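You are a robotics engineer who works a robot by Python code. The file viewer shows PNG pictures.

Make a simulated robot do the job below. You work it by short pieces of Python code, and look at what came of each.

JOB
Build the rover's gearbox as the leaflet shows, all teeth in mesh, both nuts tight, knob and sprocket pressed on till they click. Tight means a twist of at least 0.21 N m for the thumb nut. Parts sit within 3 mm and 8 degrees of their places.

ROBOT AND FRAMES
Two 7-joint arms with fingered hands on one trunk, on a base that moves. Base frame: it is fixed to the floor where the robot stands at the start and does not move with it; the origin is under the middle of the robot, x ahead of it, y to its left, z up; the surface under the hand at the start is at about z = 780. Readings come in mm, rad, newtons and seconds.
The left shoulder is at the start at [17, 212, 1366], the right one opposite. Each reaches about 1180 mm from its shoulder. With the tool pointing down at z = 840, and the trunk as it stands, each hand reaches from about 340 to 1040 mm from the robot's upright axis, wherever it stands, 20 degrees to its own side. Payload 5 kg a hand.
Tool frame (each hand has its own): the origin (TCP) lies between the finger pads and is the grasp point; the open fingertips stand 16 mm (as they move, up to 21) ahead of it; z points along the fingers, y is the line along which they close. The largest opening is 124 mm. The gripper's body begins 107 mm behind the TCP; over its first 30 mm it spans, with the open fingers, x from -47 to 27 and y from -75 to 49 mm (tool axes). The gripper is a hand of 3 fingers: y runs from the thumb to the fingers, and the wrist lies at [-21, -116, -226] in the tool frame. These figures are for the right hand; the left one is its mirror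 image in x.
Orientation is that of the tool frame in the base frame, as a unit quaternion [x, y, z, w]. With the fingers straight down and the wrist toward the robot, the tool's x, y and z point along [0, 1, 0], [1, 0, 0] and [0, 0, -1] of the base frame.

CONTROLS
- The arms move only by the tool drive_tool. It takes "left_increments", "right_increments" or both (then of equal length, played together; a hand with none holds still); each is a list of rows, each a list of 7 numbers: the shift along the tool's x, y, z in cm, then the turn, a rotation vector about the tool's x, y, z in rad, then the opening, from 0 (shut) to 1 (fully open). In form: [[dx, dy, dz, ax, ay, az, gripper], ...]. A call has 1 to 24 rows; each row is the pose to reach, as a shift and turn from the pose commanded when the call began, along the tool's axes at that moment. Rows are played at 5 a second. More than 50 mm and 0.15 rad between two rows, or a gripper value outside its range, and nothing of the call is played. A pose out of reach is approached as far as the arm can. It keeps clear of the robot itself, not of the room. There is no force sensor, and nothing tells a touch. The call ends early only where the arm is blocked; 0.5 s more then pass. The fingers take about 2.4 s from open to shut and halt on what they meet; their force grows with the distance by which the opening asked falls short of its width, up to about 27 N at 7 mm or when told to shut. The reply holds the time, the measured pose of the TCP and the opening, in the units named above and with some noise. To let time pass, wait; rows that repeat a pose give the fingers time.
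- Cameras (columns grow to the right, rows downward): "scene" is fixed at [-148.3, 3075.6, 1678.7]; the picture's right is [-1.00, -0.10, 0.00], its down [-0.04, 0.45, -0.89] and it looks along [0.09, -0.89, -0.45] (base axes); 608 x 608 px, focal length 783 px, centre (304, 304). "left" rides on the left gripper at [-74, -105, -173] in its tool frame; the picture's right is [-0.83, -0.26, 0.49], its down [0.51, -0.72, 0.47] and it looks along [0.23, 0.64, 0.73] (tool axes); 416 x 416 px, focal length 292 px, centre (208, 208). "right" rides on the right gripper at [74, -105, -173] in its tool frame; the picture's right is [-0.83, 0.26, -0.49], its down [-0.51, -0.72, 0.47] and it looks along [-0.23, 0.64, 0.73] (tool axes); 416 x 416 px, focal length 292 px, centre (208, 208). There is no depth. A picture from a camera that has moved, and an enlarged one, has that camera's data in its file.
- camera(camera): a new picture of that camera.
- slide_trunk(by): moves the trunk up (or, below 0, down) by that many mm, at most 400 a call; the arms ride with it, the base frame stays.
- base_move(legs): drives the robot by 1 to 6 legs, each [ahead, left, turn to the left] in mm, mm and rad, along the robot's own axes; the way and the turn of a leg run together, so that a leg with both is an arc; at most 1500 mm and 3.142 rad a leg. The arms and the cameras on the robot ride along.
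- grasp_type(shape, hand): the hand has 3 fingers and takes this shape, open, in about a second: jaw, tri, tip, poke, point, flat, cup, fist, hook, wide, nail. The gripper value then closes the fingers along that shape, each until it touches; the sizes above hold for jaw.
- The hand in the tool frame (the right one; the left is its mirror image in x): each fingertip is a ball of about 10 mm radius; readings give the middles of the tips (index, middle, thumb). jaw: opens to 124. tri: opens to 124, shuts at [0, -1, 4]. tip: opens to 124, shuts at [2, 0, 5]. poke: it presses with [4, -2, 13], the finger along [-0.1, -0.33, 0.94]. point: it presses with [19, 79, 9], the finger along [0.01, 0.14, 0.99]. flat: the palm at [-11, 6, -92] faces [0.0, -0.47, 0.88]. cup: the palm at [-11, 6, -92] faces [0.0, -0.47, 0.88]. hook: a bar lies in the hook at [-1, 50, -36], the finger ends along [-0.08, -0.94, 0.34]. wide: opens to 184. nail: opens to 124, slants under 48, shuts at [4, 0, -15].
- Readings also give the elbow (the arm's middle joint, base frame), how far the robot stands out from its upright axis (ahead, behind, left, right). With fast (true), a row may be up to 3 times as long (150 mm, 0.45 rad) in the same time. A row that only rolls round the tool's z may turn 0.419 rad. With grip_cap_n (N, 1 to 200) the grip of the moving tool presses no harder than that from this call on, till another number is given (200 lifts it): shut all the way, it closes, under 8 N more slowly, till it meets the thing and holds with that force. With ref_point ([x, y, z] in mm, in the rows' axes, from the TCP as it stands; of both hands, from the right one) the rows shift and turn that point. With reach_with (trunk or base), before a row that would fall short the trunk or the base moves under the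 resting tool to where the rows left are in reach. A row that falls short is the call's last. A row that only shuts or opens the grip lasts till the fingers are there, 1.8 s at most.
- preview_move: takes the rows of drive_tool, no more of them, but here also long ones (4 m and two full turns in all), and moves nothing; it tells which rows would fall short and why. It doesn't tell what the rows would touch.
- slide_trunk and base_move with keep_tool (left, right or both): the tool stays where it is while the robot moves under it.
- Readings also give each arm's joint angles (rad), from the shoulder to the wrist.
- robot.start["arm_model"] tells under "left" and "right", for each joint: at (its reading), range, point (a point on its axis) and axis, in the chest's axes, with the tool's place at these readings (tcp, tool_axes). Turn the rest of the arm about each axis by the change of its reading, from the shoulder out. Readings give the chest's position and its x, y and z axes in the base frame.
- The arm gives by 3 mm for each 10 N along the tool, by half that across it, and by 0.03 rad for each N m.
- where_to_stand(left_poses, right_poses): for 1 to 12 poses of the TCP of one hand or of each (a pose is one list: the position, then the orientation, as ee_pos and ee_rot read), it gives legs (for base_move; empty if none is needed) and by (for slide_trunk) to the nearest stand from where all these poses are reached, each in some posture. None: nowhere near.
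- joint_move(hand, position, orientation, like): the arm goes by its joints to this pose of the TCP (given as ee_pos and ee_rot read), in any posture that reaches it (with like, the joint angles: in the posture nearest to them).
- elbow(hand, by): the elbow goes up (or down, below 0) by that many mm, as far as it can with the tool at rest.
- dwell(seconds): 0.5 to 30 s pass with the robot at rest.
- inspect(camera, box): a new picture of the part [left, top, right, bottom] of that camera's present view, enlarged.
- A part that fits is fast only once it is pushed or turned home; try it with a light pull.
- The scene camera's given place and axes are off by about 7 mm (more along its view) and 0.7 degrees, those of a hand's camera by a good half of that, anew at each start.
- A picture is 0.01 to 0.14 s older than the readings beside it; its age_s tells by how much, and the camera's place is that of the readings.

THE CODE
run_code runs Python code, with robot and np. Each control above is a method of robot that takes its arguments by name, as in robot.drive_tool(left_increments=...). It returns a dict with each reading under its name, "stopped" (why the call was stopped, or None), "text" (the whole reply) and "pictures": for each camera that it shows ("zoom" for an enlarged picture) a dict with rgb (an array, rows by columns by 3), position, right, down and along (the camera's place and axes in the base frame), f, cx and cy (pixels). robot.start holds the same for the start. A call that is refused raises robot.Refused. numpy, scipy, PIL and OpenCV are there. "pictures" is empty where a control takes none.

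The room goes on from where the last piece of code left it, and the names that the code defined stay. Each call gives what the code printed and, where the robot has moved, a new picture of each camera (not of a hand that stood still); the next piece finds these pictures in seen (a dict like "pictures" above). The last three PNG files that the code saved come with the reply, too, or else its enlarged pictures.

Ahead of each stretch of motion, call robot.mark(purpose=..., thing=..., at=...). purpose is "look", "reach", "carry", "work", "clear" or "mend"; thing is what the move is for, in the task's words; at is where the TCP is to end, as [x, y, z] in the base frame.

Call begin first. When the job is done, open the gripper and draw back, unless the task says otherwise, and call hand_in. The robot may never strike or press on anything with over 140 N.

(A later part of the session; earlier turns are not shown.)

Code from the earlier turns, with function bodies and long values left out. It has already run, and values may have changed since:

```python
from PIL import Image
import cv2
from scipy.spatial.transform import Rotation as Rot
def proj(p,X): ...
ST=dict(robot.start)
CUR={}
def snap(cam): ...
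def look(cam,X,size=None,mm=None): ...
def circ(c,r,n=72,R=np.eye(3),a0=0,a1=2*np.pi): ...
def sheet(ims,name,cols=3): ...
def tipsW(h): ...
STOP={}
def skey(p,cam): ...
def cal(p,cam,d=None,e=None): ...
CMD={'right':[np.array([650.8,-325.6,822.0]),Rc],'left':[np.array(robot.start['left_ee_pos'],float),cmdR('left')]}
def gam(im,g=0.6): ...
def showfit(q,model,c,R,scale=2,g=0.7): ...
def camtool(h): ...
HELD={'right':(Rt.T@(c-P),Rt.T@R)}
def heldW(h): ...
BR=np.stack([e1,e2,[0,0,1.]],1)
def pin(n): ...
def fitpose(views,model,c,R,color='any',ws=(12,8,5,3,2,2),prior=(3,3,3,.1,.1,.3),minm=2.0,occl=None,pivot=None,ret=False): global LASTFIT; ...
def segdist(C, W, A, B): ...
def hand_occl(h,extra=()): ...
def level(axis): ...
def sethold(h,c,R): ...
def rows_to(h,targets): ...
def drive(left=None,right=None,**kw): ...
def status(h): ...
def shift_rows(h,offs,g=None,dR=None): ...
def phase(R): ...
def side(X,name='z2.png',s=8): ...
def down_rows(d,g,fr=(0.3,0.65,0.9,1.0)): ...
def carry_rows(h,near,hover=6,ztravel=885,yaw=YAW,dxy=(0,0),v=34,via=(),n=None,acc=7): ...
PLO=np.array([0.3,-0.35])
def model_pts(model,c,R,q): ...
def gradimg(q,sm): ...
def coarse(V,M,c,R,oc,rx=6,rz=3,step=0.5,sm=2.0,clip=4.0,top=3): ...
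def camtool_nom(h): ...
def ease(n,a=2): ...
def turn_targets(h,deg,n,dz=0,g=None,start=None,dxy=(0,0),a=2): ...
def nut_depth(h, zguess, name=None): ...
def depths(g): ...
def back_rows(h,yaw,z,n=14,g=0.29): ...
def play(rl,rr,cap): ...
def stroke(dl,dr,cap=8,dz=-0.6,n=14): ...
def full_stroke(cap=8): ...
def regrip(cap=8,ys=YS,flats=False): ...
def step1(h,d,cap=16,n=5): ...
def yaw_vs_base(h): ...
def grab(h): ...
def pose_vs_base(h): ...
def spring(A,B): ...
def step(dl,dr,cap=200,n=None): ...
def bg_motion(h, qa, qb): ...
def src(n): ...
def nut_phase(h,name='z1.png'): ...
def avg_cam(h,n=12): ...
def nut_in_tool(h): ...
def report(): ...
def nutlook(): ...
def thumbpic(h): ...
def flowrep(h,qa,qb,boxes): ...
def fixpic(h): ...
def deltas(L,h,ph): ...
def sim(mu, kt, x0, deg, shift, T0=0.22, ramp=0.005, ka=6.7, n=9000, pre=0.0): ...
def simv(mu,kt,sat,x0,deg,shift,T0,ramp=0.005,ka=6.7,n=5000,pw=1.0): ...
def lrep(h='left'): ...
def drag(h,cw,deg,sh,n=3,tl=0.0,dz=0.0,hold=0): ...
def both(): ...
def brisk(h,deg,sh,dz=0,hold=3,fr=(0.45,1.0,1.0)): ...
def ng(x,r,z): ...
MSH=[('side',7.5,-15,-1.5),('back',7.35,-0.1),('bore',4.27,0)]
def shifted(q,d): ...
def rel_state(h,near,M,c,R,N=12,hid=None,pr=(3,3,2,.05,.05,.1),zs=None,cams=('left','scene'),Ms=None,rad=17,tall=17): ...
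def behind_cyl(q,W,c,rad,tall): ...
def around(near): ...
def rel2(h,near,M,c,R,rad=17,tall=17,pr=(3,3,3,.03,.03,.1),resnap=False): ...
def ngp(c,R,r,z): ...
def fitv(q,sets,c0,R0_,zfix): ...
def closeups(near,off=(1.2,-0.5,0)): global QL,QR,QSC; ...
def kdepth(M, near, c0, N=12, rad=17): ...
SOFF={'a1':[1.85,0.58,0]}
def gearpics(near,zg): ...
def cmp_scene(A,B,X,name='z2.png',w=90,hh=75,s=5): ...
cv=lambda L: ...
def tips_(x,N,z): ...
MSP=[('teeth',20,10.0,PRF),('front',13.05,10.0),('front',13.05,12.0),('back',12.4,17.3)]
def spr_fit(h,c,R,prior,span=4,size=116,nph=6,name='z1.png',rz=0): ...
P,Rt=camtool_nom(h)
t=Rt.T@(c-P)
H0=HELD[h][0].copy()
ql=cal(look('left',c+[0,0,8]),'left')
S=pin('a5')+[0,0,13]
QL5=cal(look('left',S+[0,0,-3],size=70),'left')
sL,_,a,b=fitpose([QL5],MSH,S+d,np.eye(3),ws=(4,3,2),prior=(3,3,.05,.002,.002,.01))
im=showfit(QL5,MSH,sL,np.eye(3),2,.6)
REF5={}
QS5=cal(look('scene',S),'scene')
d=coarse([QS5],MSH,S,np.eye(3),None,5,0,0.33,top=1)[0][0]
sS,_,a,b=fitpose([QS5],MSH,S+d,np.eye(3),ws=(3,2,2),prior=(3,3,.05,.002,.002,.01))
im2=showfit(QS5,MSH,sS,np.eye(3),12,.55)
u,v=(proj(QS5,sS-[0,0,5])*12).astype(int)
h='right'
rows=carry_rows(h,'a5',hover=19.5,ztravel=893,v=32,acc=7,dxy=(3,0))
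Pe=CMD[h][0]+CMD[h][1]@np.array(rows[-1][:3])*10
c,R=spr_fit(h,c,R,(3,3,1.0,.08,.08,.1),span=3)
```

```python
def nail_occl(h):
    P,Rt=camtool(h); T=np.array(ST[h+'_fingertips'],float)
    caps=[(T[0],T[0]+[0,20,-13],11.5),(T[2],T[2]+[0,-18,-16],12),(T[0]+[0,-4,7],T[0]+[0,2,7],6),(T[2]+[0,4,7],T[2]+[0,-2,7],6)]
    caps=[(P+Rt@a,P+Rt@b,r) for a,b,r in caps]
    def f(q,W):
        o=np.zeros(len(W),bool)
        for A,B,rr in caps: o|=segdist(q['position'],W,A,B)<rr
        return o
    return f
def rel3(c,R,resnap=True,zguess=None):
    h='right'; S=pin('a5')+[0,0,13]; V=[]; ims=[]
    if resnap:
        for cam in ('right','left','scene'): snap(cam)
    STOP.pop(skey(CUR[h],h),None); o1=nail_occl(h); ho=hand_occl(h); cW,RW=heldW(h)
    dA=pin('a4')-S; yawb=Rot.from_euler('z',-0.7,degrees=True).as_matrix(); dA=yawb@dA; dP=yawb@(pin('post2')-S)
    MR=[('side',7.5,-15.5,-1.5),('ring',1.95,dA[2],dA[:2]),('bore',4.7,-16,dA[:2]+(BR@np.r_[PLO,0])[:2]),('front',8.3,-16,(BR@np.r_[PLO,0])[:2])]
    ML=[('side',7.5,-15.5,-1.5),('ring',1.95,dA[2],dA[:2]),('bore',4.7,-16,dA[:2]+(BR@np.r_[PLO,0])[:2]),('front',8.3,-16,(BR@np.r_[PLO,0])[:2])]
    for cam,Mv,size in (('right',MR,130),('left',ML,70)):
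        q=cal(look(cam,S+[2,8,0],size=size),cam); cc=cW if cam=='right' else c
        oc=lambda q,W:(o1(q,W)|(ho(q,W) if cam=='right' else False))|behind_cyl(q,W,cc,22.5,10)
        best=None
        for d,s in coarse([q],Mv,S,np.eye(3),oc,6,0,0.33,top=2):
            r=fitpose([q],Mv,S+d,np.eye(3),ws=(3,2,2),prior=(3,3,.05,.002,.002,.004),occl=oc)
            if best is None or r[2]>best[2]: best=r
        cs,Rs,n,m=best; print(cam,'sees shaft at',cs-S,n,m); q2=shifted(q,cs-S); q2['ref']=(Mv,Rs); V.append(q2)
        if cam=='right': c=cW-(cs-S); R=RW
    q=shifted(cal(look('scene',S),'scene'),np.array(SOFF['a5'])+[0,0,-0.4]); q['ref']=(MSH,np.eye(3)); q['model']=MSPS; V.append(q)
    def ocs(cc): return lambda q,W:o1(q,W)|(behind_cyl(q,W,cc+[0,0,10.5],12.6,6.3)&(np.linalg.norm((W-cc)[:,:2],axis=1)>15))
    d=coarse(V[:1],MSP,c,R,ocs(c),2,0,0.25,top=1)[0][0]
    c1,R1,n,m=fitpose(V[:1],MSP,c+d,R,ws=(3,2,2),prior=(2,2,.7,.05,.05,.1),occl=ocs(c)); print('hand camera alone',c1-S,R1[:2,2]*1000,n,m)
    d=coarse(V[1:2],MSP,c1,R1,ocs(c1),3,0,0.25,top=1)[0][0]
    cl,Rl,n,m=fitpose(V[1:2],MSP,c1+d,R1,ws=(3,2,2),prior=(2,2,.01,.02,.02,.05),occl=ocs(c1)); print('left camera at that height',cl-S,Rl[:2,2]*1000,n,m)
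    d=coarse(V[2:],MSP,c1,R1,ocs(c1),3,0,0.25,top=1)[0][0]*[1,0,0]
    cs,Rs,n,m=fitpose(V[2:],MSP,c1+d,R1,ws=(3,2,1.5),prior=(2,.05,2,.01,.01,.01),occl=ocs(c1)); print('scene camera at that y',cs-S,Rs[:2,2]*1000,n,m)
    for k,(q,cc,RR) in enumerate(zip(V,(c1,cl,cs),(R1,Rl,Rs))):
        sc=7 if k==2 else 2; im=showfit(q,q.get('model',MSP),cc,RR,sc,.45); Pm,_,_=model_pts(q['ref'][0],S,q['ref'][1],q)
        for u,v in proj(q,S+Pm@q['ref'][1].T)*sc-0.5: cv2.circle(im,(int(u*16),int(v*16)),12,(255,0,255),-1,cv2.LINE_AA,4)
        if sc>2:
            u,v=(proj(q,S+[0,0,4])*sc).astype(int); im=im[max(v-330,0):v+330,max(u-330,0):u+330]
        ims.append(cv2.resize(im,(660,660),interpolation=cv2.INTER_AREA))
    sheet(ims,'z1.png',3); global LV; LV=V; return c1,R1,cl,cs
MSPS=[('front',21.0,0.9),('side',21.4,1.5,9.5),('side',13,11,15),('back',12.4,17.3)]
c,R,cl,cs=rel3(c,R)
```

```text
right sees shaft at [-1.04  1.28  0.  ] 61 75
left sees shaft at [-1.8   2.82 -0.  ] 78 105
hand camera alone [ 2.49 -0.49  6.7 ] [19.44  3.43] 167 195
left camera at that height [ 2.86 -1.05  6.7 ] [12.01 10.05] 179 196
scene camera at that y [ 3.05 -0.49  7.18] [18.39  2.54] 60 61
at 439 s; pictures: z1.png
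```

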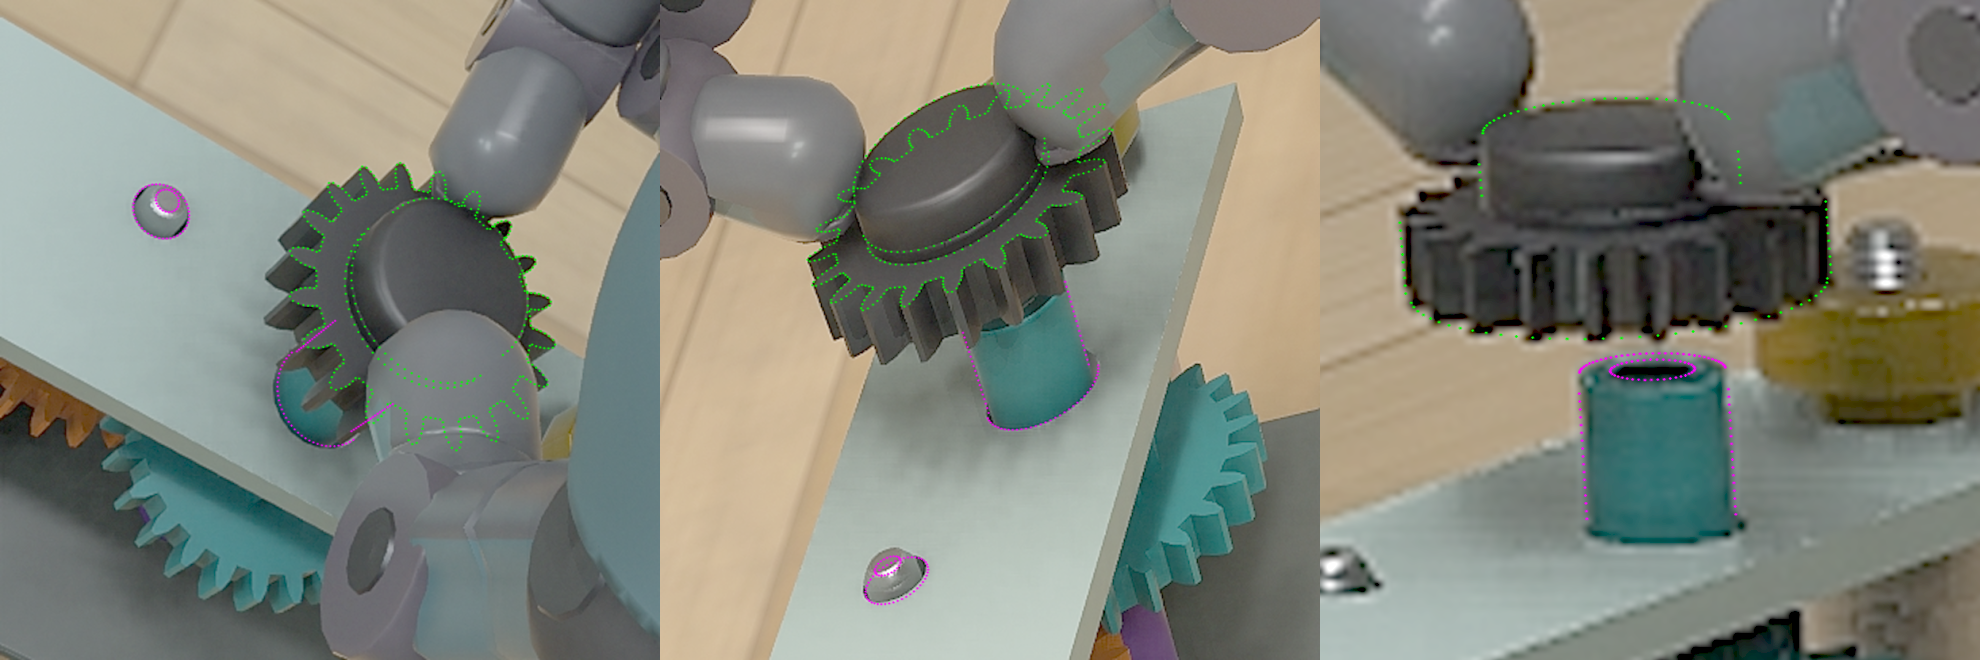

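```python
h='right'; S=pin('a5')+[0,0,13]; P,Rc=CMD[h]; pv=P+Rc@HELD[h][0]
rv=Rot.from_matrix(level([0.016,0.005,1.0])).as_rotvec(); d=np.array([-2.7,0.55,-5.6]); T=[]
for f,fz in ((0.5,0.3),(0.9,0.7),(1,1)):
    D=Rot.from_rotvec(rv*f).as_matrix(); T.append((pv+D@(P-pv)+d*[f,f,fz],D@Rc,0.0))
robot.mark(purpose='carry',thing='sprocket',at=[float(a) for a in T[-1][0]])
drive(right=rows_to(h,T),grip_cap_n=8); status(h)
c,R,cl,cs=rel3(c+d,R)
```

```text
right t 439.6 P [ 624.8 -165.   880.2] err [ 1.74 -0.39 -0.94] yaw -21.75 z-axis [60.9 17.1] open 16.6 tips [[4.7, 16.6, -13.8], [-12.3, -2.8, -70.9], [3.4, -21.9, -15.9]] elbow-wall 322
right sees shaft at [0.15 2.39 0.  ] 57 62
left sees shaft at [-1.89  2.86  0.  ] 69 87
hand camera alone [ 0.34 -0.34  1.39] [-36.33  29.03] 178 193
left camera at that height [ 1.13 -0.11  1.39] [-41.73  26.62] 183 204
scene camera at that y [ 1.38 -0.34  1.25] [-37.41  28.86] 58 61
at 440 s; pictures: scene, right, z1.png
```

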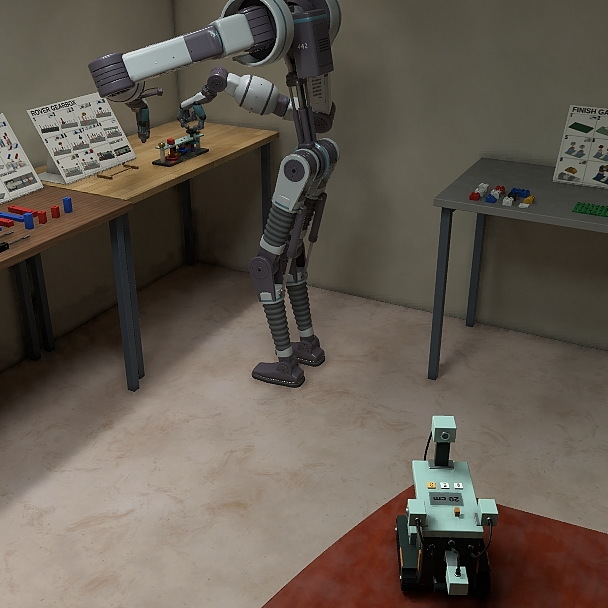

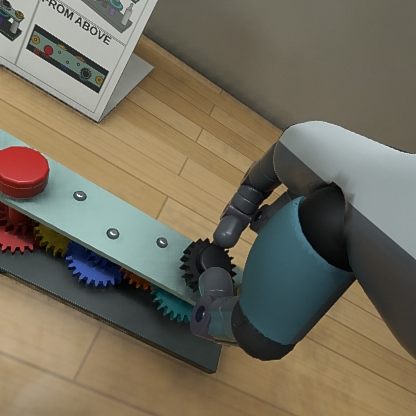

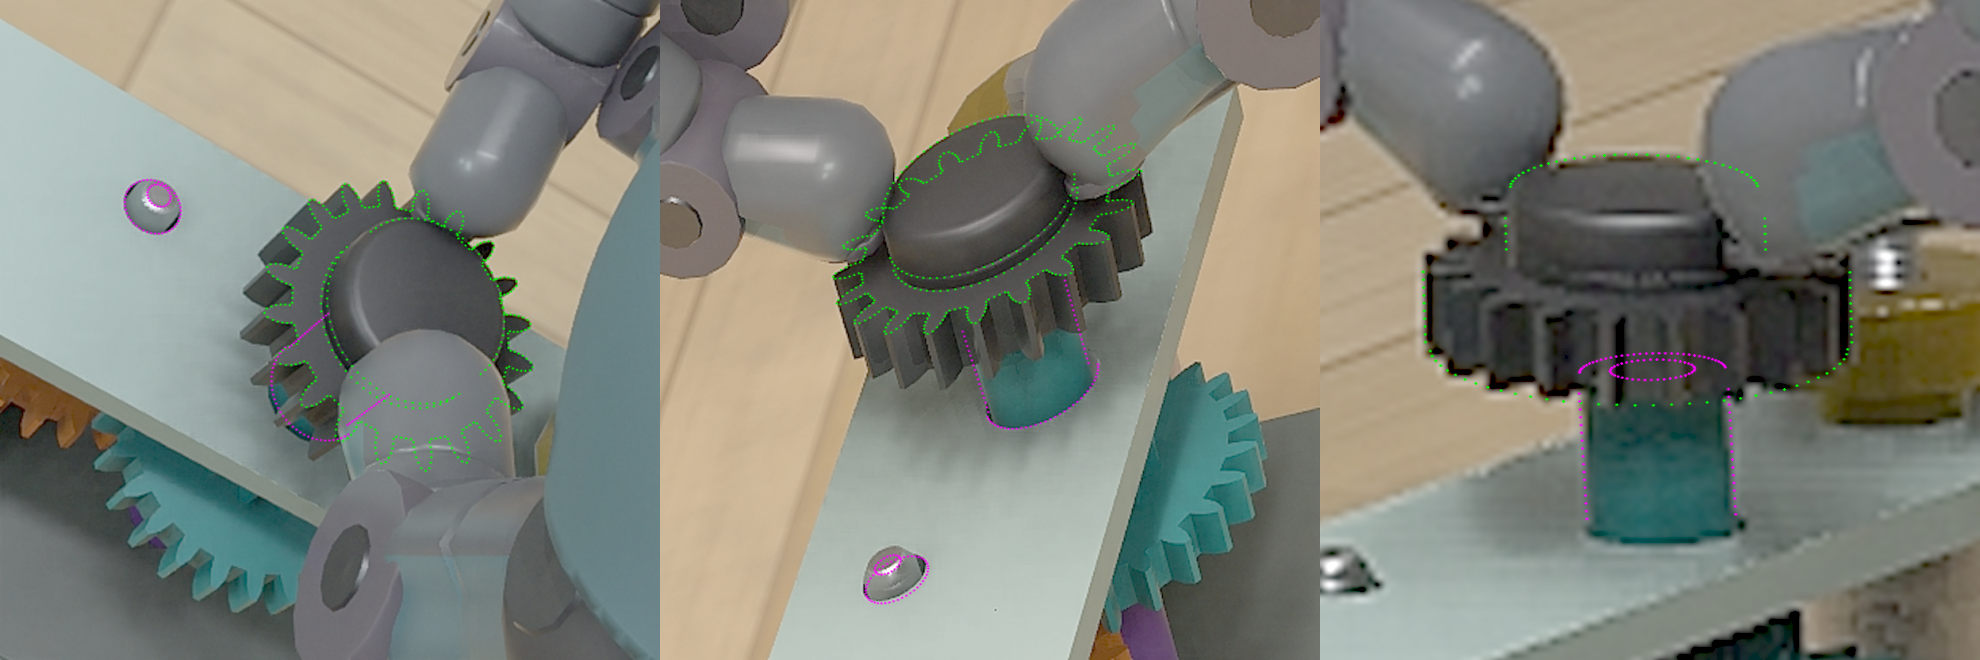

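```python
P,Rc=CMD[h]; pv=P+Rc@HELD[h][0]
rv=Rot.from_matrix(level([-0.038,0.028,1.0])).as_rotvec(); d=np.array([-1.25,0.2,0]); T=[]
for f,z in ((0.6,0),(1,-0.3),(1,-1.2),(1,-2.3),(1,-3.6)):
    D=Rot.from_rotvec(rv*f).as_matrix(); T.append((pv+D@(P-pv)+d*f+[0,0,z],D@Rc,0.0))
robot.mark(purpose='work',thing='sprocket',at=[float(a) for a in T[-1][0]])
Pt,Rt=camtool(h); HELD[h]=(HELD[h][0],Rt.T@R)
drive(right=rows_to(h,T),grip_cap_n=8); status(h)
c,R,cl,cs=rel3(c+d+[0,0,-2],R)
```

```text
right t 440.8 P [ 621.5 -164.6  878.9] err [-0.58  0.01  1.53] yaw -21.87 z-axis [24.7 45.6] open 16.8 tips [[5.2, 17.0, -15.4], [-12.3, -2.8, -70.9], [2.7, -22.1, -16.4]] elbow-wall 323
right sees shaft at [0.97 0.47 0.  ] 61 64
left sees shaft at [-1.6   2.41 -0.  ] 64 84
hand camera alone [-1.49  0.77  0.18] [-13.43  -2.05] 96 124
left camera at that height [-0.77  0.65  0.18] [-32.97 -20.77] 171 189
scene camera at that y [-0.33  0.77 -0.16] [-14.47  -4.77] 51 58
at 441 s; pictures: scene, z1.png
```

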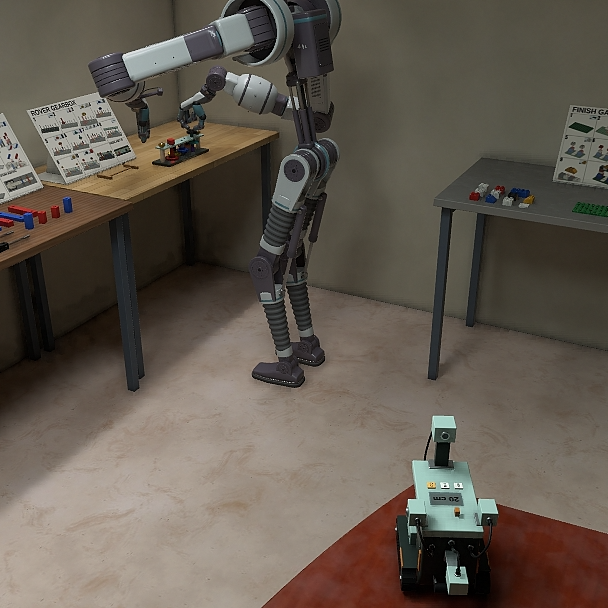

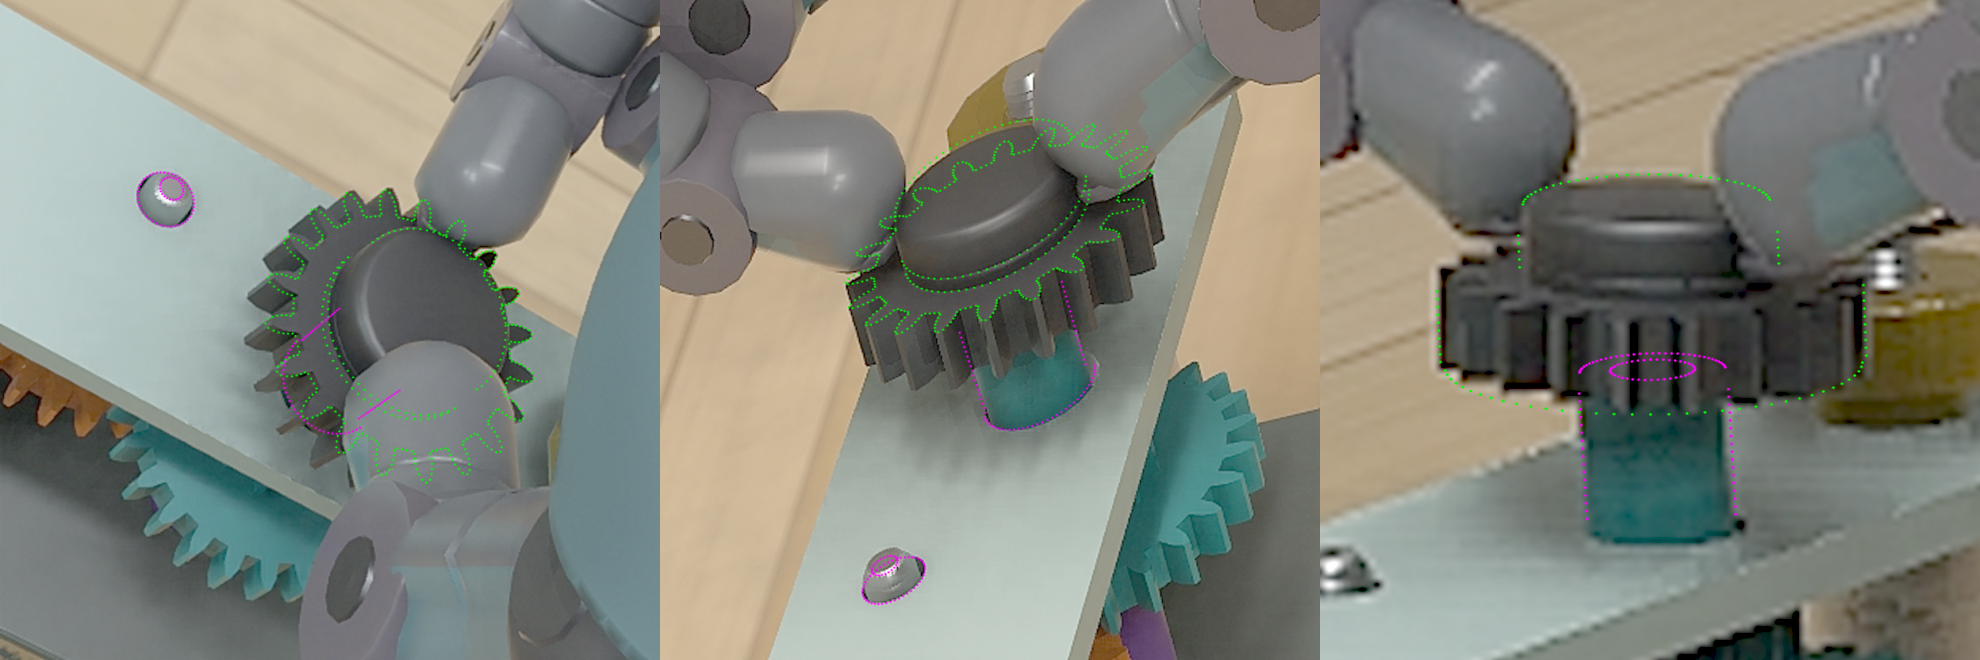

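```python
def refit_spr(c,R,zfix=None,show=True):
    S=pin('a5')+[0,0,13]; o1=nail_occl('right'); out=[]; ims=[]
    def ocs(cc): return lambda q,W:o1(q,W)|(behind_cyl(q,W,cc+[0,0,10.5],12.6,6.3)&(np.linalg.norm((W-cc)[:,:2],axis=1)>15))
    for k,q in enumerate(LV[:2]):
        best=None
        for tx in (-0.05,0,0.05):
            for ty in (-0.05,0,0.05):
                R_=Rot.from_rotvec([-ty,tx,0]).as_matrix()@Rot.from_euler('z',phase(R),degrees=True).as_matrix()
                c_=np.r_[c[:2],c[2] if zfix is None else zfix]; d,s=coarse([q],MSP,c_,R_,ocs(c_),2.5,0,0.33,top=1)[0]
                if best is None or s>best[0]: best=(s,c_+d,R_)
        cc,RR,n,m=fitpose([q],MSP,best[1],best[2],ws=(4,3,2,2,2),prior=(3,3,.01,.2,.2,.2),occl=ocs(c)); print(('right','left')[k],cc-S,'tilt',RR[:2,2]*1000,n,m); out.append((cc,RR)); ims.append(showfit(q,MSP,cc,RR,2,.45))
    q=LV[2]; cs,Rs,n,m=fitpose([q],MSP,out[1][0],out[1][1],ws=(3,2,1.5),prior=(2,.05,2,.005,.005,.01),occl=ocs(c)); print('scene',cs-S,n,m)
    sheet(ims,'z1.png',2); im=showfit(q,MSPS,cs,Rs,12,.45); u,v=(proj(q,S+[0,0,2])*12).astype(int); Image.fromarray(im[v-400:v+400,u-600:u+600]).save('z2.png')
    return out[1][0],out[1][1],cs
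c,R,cs=refit_spr(c,R,871.8)
```

```text
right [-0.84  0.4  -0.16] tilt [-40.04 -36.37] 180 202
left [-0.49  0.99 -0.16] tilt [-47.54 -47.33] 187 206
scene [-0.2   0.99 -0.08] 65 68
at 441 s; pictures: z1.png, z2.png
```

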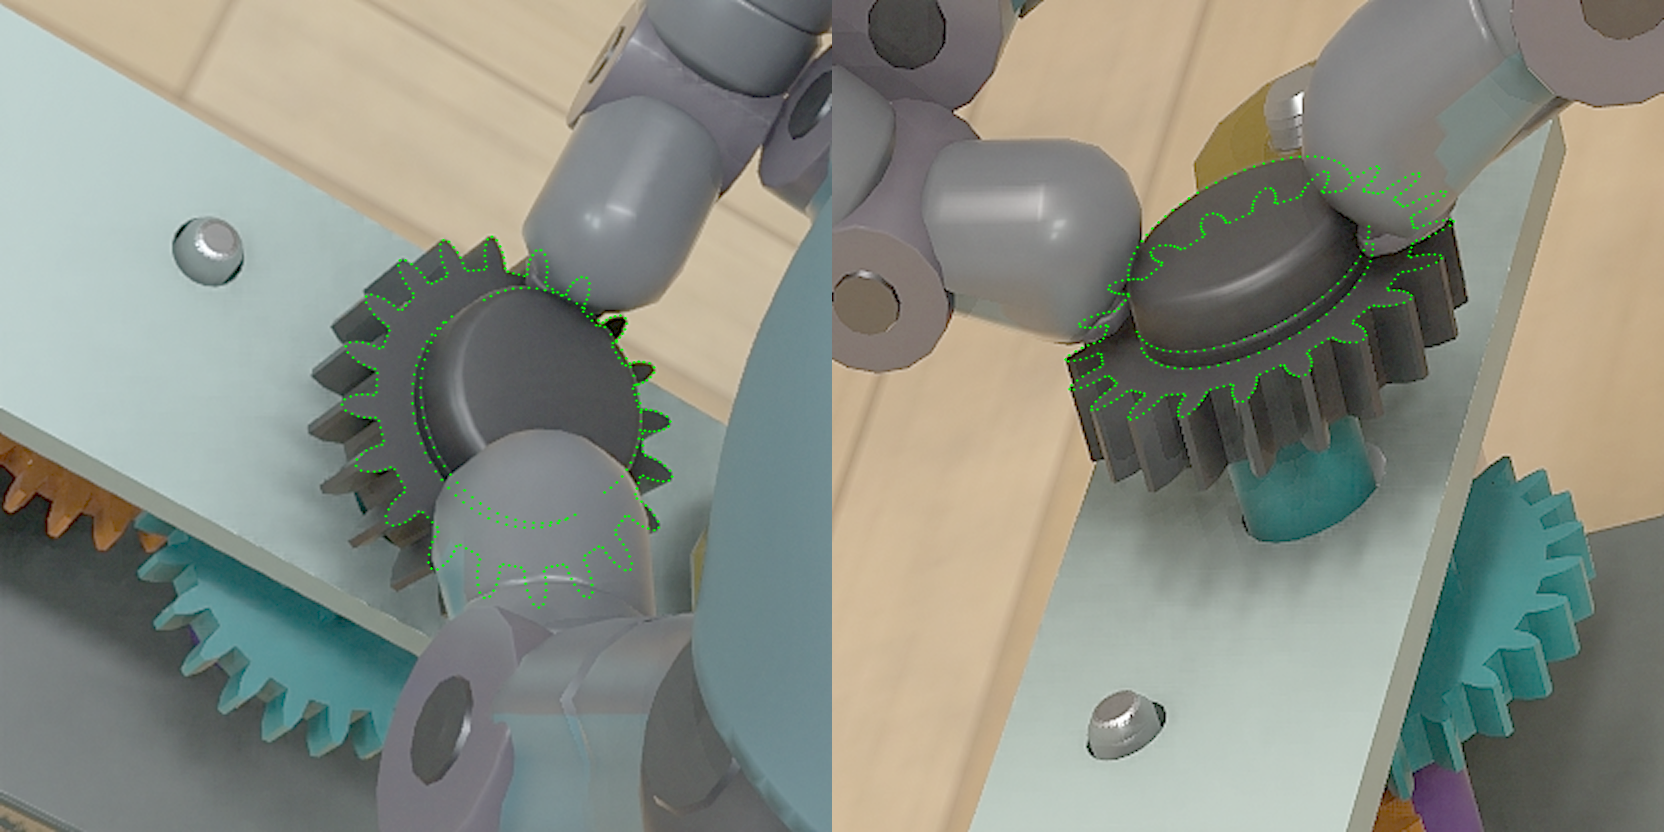

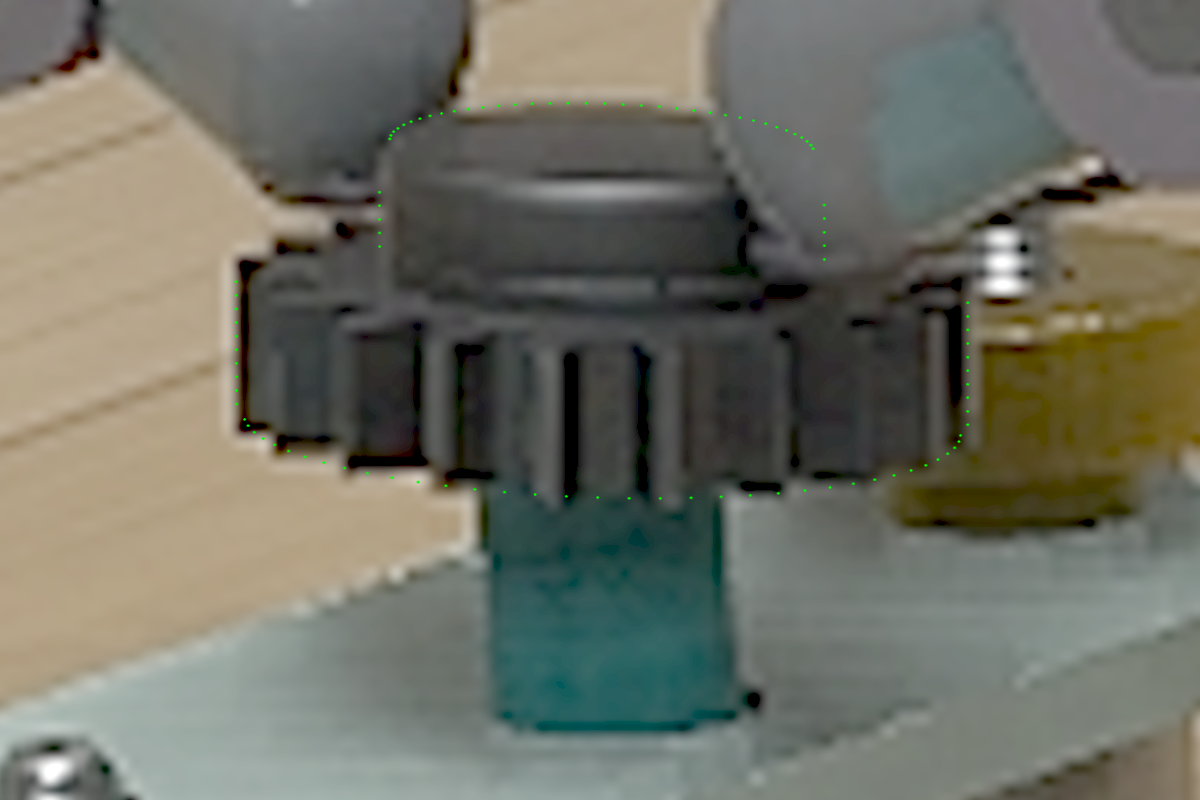

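```python
P,Rc=CMD[h]; pv=P+Rc@(HELD[h][0]-[0,0,1.5])
rv=Rot.from_matrix(level([-0.044,-0.042,1.0])).as_rotvec()*1.1; T=[]
for f,dxy,dz in ((0,(0.25,0.25),0),(0.35,(0.55,0.5),0),(0.7,(0.75,0.7),-0.2),(1.0,(0.8,0.75),-0.5),(1.0,(0.65,0.6),-1.5),(1.0,(0.55,0.5),-3.0)):
    D=Rot.from_rotvec(rv*f).as_matrix(); T.append((pv+D@(P-pv)+[dxy[0],dxy[1],dz],D@Rc,0.0))
robot.mark(purpose='work',thing='sprocket',at=[float(a) for a in T[-1][0]])
drive(right=rows_to(h,T),grip_cap_n=8); status(h)
Rl=Rot.from_euler('z',phase(R),degrees=True).as_matrix(); Pt,Rt=camtool(h); HELD[h]=(HELD[h][0],Rt.T@Rl)
c,R,cl,cs=rel3(S+[0,0,-3],Rl)
```

```text
right t 442.2 P [ 622.9 -163.1  875.8] err [-0.    0.75  1.27] yaw -22.02 z-axis [-24.4   0.4] open 16.8 tips [[5.2, 17.0, -15.4], [-12.3, -2.8, -70.9], [2.7, -22.1, -16.4]] elbow-wall 326
right sees shaft at [-0.67  0.4   0.  ] 57 63
left sees shaft at [-1.57  2.03 -0.  ] 51 69
hand camera alone [-1.16  1.98 -3.47] [20.46 16.54] 191 215
left camera at that height [-0.41  3.98 -3.47] [14.98 21.75] 192 220
scene camera at that y [-0.12  1.98 -4.47] [20.29 16.83] 65 68
at 442 s; pictures: scene, right, z1.png
```

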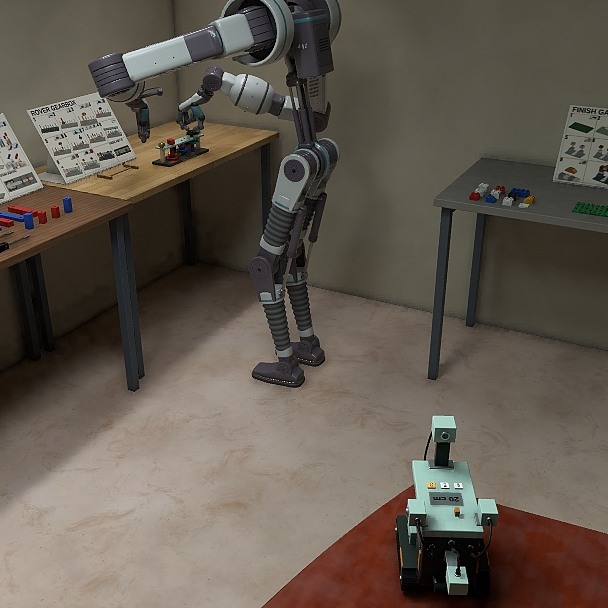

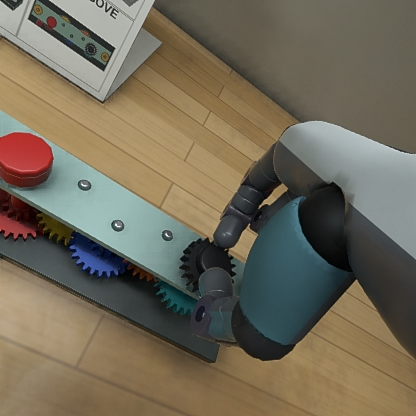

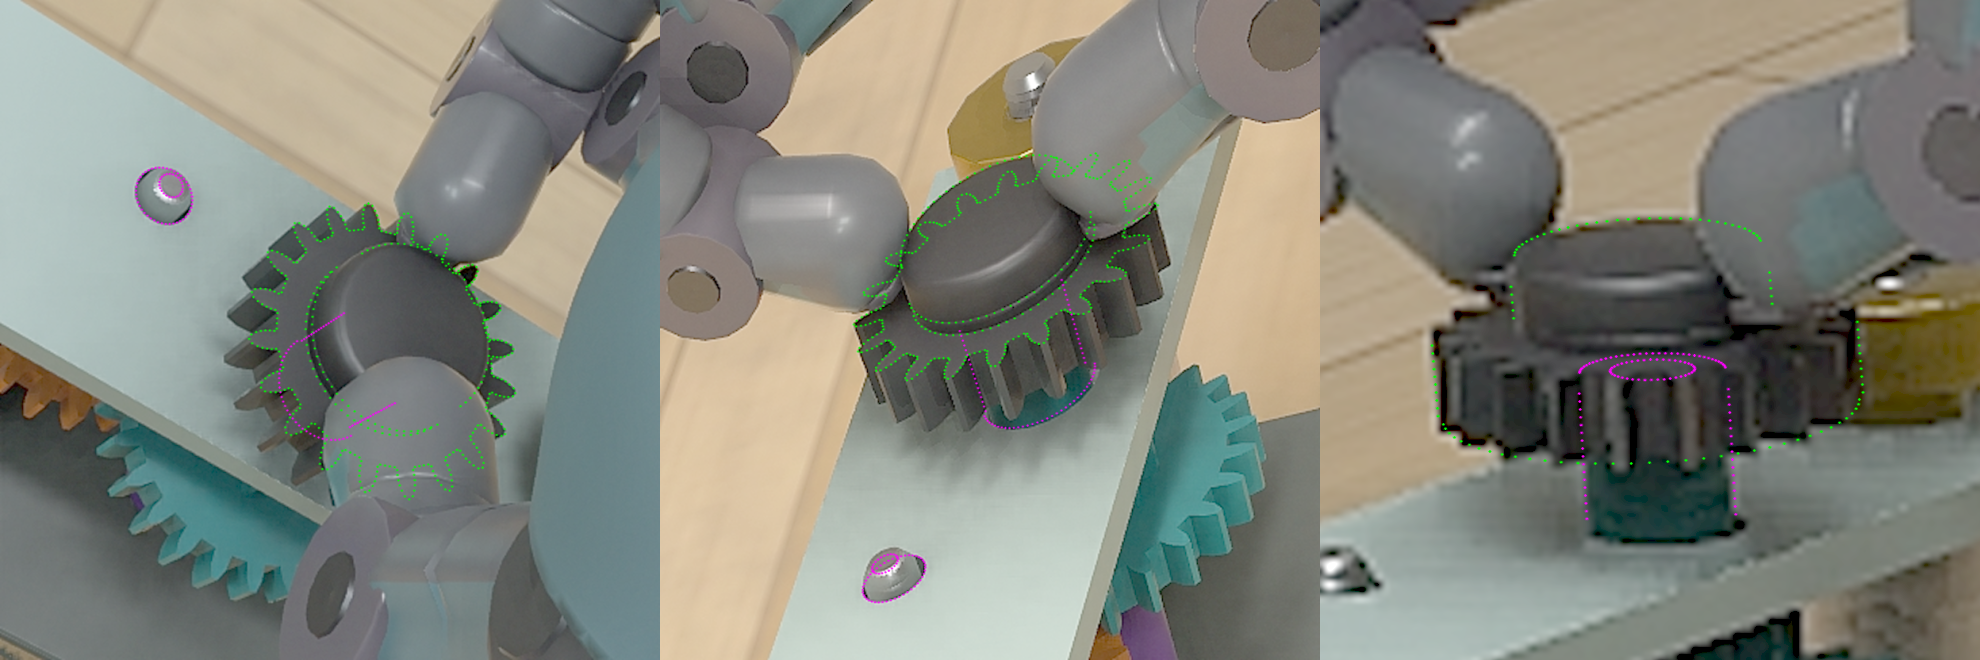

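```python
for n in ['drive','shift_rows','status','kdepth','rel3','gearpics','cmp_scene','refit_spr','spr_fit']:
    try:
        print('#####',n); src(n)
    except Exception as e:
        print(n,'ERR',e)
print(CMD); status('right')
```

```text
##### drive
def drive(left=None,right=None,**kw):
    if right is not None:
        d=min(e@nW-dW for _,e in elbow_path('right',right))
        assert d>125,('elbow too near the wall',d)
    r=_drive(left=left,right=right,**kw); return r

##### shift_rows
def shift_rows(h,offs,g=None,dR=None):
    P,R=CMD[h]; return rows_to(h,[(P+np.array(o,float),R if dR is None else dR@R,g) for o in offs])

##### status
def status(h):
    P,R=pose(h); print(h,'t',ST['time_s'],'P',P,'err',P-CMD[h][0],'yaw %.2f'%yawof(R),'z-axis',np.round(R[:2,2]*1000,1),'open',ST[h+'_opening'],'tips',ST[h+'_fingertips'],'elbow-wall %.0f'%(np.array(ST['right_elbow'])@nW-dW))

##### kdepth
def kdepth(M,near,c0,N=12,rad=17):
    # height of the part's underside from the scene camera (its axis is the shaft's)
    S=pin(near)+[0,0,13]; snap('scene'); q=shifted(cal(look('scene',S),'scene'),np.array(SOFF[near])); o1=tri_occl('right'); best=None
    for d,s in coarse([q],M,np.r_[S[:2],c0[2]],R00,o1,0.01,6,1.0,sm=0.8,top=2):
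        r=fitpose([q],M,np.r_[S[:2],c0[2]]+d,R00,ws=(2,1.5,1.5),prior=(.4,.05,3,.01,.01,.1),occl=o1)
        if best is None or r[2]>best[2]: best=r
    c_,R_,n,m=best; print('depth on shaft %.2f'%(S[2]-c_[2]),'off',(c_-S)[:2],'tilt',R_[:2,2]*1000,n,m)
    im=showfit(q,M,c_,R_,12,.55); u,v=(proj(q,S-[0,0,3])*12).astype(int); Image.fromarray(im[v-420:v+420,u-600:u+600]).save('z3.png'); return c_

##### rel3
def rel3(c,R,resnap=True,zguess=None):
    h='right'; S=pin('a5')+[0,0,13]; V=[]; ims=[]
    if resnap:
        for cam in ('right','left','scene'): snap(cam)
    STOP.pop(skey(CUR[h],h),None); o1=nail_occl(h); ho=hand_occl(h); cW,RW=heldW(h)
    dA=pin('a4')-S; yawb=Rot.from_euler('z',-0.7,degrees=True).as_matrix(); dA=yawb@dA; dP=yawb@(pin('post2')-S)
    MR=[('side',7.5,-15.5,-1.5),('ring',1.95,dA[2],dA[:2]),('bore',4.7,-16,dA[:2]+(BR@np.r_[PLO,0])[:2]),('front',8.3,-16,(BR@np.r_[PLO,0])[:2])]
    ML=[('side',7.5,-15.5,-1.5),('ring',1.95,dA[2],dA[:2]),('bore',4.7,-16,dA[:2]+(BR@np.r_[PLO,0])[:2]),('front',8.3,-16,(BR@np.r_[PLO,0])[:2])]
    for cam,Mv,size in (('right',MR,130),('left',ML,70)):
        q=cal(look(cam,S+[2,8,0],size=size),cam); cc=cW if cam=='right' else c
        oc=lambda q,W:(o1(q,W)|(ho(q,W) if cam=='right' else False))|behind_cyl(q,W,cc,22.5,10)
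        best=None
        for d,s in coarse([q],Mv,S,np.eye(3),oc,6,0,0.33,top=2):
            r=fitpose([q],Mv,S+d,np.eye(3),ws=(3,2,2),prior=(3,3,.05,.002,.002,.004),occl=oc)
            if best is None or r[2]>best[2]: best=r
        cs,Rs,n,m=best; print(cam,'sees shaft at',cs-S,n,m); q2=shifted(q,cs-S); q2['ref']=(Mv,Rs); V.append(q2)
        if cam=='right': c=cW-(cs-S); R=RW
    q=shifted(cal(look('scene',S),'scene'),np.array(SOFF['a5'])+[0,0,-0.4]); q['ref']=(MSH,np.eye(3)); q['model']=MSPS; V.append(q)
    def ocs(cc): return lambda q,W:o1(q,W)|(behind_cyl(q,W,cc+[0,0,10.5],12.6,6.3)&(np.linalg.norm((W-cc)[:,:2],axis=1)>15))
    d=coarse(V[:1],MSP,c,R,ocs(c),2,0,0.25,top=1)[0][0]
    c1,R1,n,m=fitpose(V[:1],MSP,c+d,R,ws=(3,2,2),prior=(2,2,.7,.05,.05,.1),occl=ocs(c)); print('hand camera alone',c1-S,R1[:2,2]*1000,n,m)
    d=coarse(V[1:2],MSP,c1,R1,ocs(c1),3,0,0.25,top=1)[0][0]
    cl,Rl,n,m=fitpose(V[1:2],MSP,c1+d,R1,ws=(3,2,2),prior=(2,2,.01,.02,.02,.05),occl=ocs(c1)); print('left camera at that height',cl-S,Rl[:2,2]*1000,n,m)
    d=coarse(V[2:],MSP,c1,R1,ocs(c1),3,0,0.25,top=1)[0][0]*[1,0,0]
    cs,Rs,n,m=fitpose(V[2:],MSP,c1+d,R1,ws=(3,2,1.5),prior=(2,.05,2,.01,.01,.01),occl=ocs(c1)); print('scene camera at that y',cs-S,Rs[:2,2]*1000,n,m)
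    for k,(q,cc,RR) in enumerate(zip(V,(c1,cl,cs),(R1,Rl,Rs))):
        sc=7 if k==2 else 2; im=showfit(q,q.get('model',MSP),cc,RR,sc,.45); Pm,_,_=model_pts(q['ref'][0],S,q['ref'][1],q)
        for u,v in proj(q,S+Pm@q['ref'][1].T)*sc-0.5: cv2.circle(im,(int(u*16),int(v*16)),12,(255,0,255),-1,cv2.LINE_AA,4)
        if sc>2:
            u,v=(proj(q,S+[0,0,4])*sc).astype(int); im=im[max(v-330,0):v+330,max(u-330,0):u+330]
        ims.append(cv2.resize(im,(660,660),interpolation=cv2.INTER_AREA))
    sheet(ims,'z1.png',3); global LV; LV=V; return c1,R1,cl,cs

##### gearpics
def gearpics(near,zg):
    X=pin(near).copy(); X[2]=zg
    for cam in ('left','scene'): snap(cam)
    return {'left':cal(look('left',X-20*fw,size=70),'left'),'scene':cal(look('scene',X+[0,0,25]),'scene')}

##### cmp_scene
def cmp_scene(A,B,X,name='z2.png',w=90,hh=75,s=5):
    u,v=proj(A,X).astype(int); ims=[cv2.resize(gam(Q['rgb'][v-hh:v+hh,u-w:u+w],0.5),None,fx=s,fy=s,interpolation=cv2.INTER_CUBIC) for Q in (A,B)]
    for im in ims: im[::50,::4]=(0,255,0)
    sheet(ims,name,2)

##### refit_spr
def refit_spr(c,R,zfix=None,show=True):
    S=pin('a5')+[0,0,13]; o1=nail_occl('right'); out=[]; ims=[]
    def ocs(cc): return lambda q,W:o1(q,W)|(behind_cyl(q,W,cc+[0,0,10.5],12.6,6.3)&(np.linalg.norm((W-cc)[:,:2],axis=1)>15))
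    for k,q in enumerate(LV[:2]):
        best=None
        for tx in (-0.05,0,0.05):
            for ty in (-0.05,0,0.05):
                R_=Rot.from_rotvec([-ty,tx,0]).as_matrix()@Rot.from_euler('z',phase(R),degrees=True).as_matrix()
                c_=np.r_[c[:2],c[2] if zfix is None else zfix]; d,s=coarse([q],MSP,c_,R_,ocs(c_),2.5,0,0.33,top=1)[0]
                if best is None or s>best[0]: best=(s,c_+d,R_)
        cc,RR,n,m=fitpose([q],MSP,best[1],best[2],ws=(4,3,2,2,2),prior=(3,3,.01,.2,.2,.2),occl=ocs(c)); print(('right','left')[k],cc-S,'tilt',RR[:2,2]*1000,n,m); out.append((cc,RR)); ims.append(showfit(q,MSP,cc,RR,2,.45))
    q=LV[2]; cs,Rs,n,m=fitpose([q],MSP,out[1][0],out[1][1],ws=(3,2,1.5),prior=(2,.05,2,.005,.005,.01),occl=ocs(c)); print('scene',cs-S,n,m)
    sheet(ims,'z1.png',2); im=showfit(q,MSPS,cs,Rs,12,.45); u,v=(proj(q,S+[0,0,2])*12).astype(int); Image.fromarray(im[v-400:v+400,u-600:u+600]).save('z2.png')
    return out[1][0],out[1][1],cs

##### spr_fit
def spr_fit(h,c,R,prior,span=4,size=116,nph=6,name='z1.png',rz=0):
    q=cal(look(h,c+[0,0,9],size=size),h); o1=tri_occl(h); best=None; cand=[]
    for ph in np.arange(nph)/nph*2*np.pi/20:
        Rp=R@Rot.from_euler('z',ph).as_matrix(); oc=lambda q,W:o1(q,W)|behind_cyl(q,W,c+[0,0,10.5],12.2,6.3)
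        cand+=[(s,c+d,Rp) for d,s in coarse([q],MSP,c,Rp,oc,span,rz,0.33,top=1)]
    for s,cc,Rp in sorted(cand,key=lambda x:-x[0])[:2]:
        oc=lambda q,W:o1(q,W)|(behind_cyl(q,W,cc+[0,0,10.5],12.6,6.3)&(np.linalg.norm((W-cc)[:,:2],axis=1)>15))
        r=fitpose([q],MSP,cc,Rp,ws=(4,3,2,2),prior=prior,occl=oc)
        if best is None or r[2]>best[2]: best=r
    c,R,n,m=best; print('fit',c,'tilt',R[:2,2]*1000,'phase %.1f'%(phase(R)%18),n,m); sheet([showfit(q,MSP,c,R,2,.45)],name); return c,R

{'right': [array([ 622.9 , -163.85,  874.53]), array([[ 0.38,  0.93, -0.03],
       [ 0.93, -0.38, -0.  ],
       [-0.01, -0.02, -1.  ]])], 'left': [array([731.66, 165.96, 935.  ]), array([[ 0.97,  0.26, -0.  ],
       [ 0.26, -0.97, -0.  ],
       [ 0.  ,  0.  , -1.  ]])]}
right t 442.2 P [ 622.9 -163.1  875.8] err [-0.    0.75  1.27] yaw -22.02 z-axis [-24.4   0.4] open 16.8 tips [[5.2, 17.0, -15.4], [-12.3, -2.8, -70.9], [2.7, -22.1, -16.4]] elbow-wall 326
at 442 s; pictures: none, as the robot has not moved
```

```python
S=pin('a5')+[0,0,13]
print(S, SOFF, c, phase(R))
try:
    print(heldW('right'))
except Exception as e: print(e)
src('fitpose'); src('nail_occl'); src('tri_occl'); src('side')
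print(MSPS)
```

```text
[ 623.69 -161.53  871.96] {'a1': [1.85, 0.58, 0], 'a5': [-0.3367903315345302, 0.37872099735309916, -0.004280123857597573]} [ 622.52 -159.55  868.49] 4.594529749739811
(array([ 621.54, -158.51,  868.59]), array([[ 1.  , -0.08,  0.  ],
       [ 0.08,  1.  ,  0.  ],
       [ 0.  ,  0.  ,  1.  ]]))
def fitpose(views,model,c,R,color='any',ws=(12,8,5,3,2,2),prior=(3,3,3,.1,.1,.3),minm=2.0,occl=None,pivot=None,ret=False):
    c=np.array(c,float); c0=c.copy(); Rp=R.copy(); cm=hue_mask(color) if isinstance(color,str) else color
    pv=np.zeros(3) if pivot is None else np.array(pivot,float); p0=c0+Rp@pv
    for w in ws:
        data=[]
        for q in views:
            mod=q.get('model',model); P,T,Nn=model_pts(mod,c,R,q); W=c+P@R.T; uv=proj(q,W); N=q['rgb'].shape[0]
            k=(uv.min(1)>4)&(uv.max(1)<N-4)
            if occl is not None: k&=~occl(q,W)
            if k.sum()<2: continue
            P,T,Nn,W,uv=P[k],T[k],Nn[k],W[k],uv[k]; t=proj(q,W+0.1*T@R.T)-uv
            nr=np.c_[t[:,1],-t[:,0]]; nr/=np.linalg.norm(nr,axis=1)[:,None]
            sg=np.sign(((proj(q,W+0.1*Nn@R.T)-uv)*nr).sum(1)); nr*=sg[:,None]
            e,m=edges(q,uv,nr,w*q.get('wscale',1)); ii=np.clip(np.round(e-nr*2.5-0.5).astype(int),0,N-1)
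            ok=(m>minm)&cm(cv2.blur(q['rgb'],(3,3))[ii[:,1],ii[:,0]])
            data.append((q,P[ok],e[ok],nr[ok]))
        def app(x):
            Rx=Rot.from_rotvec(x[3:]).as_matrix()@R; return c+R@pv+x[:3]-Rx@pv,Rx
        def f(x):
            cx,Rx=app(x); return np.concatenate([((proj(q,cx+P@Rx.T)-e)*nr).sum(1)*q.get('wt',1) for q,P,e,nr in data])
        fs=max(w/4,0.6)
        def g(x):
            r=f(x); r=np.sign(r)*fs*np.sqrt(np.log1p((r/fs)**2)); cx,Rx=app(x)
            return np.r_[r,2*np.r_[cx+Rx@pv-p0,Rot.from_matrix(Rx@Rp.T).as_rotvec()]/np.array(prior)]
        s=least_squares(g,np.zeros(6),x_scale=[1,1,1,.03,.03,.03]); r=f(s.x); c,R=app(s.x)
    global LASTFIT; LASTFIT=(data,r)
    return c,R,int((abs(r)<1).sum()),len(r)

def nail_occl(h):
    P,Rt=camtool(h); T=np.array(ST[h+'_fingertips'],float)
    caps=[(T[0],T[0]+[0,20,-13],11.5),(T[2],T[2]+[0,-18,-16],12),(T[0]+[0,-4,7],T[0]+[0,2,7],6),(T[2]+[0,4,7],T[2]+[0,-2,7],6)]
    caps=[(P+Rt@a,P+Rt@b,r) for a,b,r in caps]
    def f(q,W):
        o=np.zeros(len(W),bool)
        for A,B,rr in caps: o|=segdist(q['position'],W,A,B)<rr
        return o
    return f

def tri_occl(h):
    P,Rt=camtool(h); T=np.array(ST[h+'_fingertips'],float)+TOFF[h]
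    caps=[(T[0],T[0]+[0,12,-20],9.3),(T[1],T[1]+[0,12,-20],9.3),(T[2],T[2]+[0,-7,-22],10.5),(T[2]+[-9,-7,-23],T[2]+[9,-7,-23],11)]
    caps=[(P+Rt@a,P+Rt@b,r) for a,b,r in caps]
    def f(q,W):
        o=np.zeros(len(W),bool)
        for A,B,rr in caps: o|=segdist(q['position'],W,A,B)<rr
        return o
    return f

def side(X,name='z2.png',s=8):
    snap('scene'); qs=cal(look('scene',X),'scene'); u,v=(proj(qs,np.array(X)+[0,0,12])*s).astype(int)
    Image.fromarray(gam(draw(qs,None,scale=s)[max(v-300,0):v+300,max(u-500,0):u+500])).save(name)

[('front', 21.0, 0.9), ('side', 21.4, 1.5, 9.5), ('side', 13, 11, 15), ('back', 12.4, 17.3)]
at 442 s; pictures: none, as the robot has not moved
```

```python
robot.mark(purpose='work',thing='sprocket',at=[622.9,-163.3,868.5])
h='right'
offs=[[0,0.3*min(1,k/3),-z] for k,z in enumerate([1.5,3.5,5.5,7.5,9.3,10.8,11.5,11.5],1)]
r=drive(right=shift_rows(h,offs,g=0),grip_cap_n=10); print(r['stopped']); status(h)
cW,RW=heldW(h); print(cW-S)
cc=kdepth(MSPS,'a5',cW)
side(S)
```

```text
None
right t 443.9 P [ 623.5 -163.6  867.4] err [ 0.6  -0.05  4.37] yaw -22.02 z-axis [-22.8   1.5] open 18.0 tips [[4.5, 18.1, -15.3], [-12.3, -2.8, -70.9], [2.7, -22.1, -16.4]] elbow-wall 327
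[ -1.53   2.53 -11.76]
depth on shaft 12.18 off [ 0.32 -0.01] tilt [2.14 0.41] 67 71
at 444 s; pictures: scene, right, z3.png, z2.png
```

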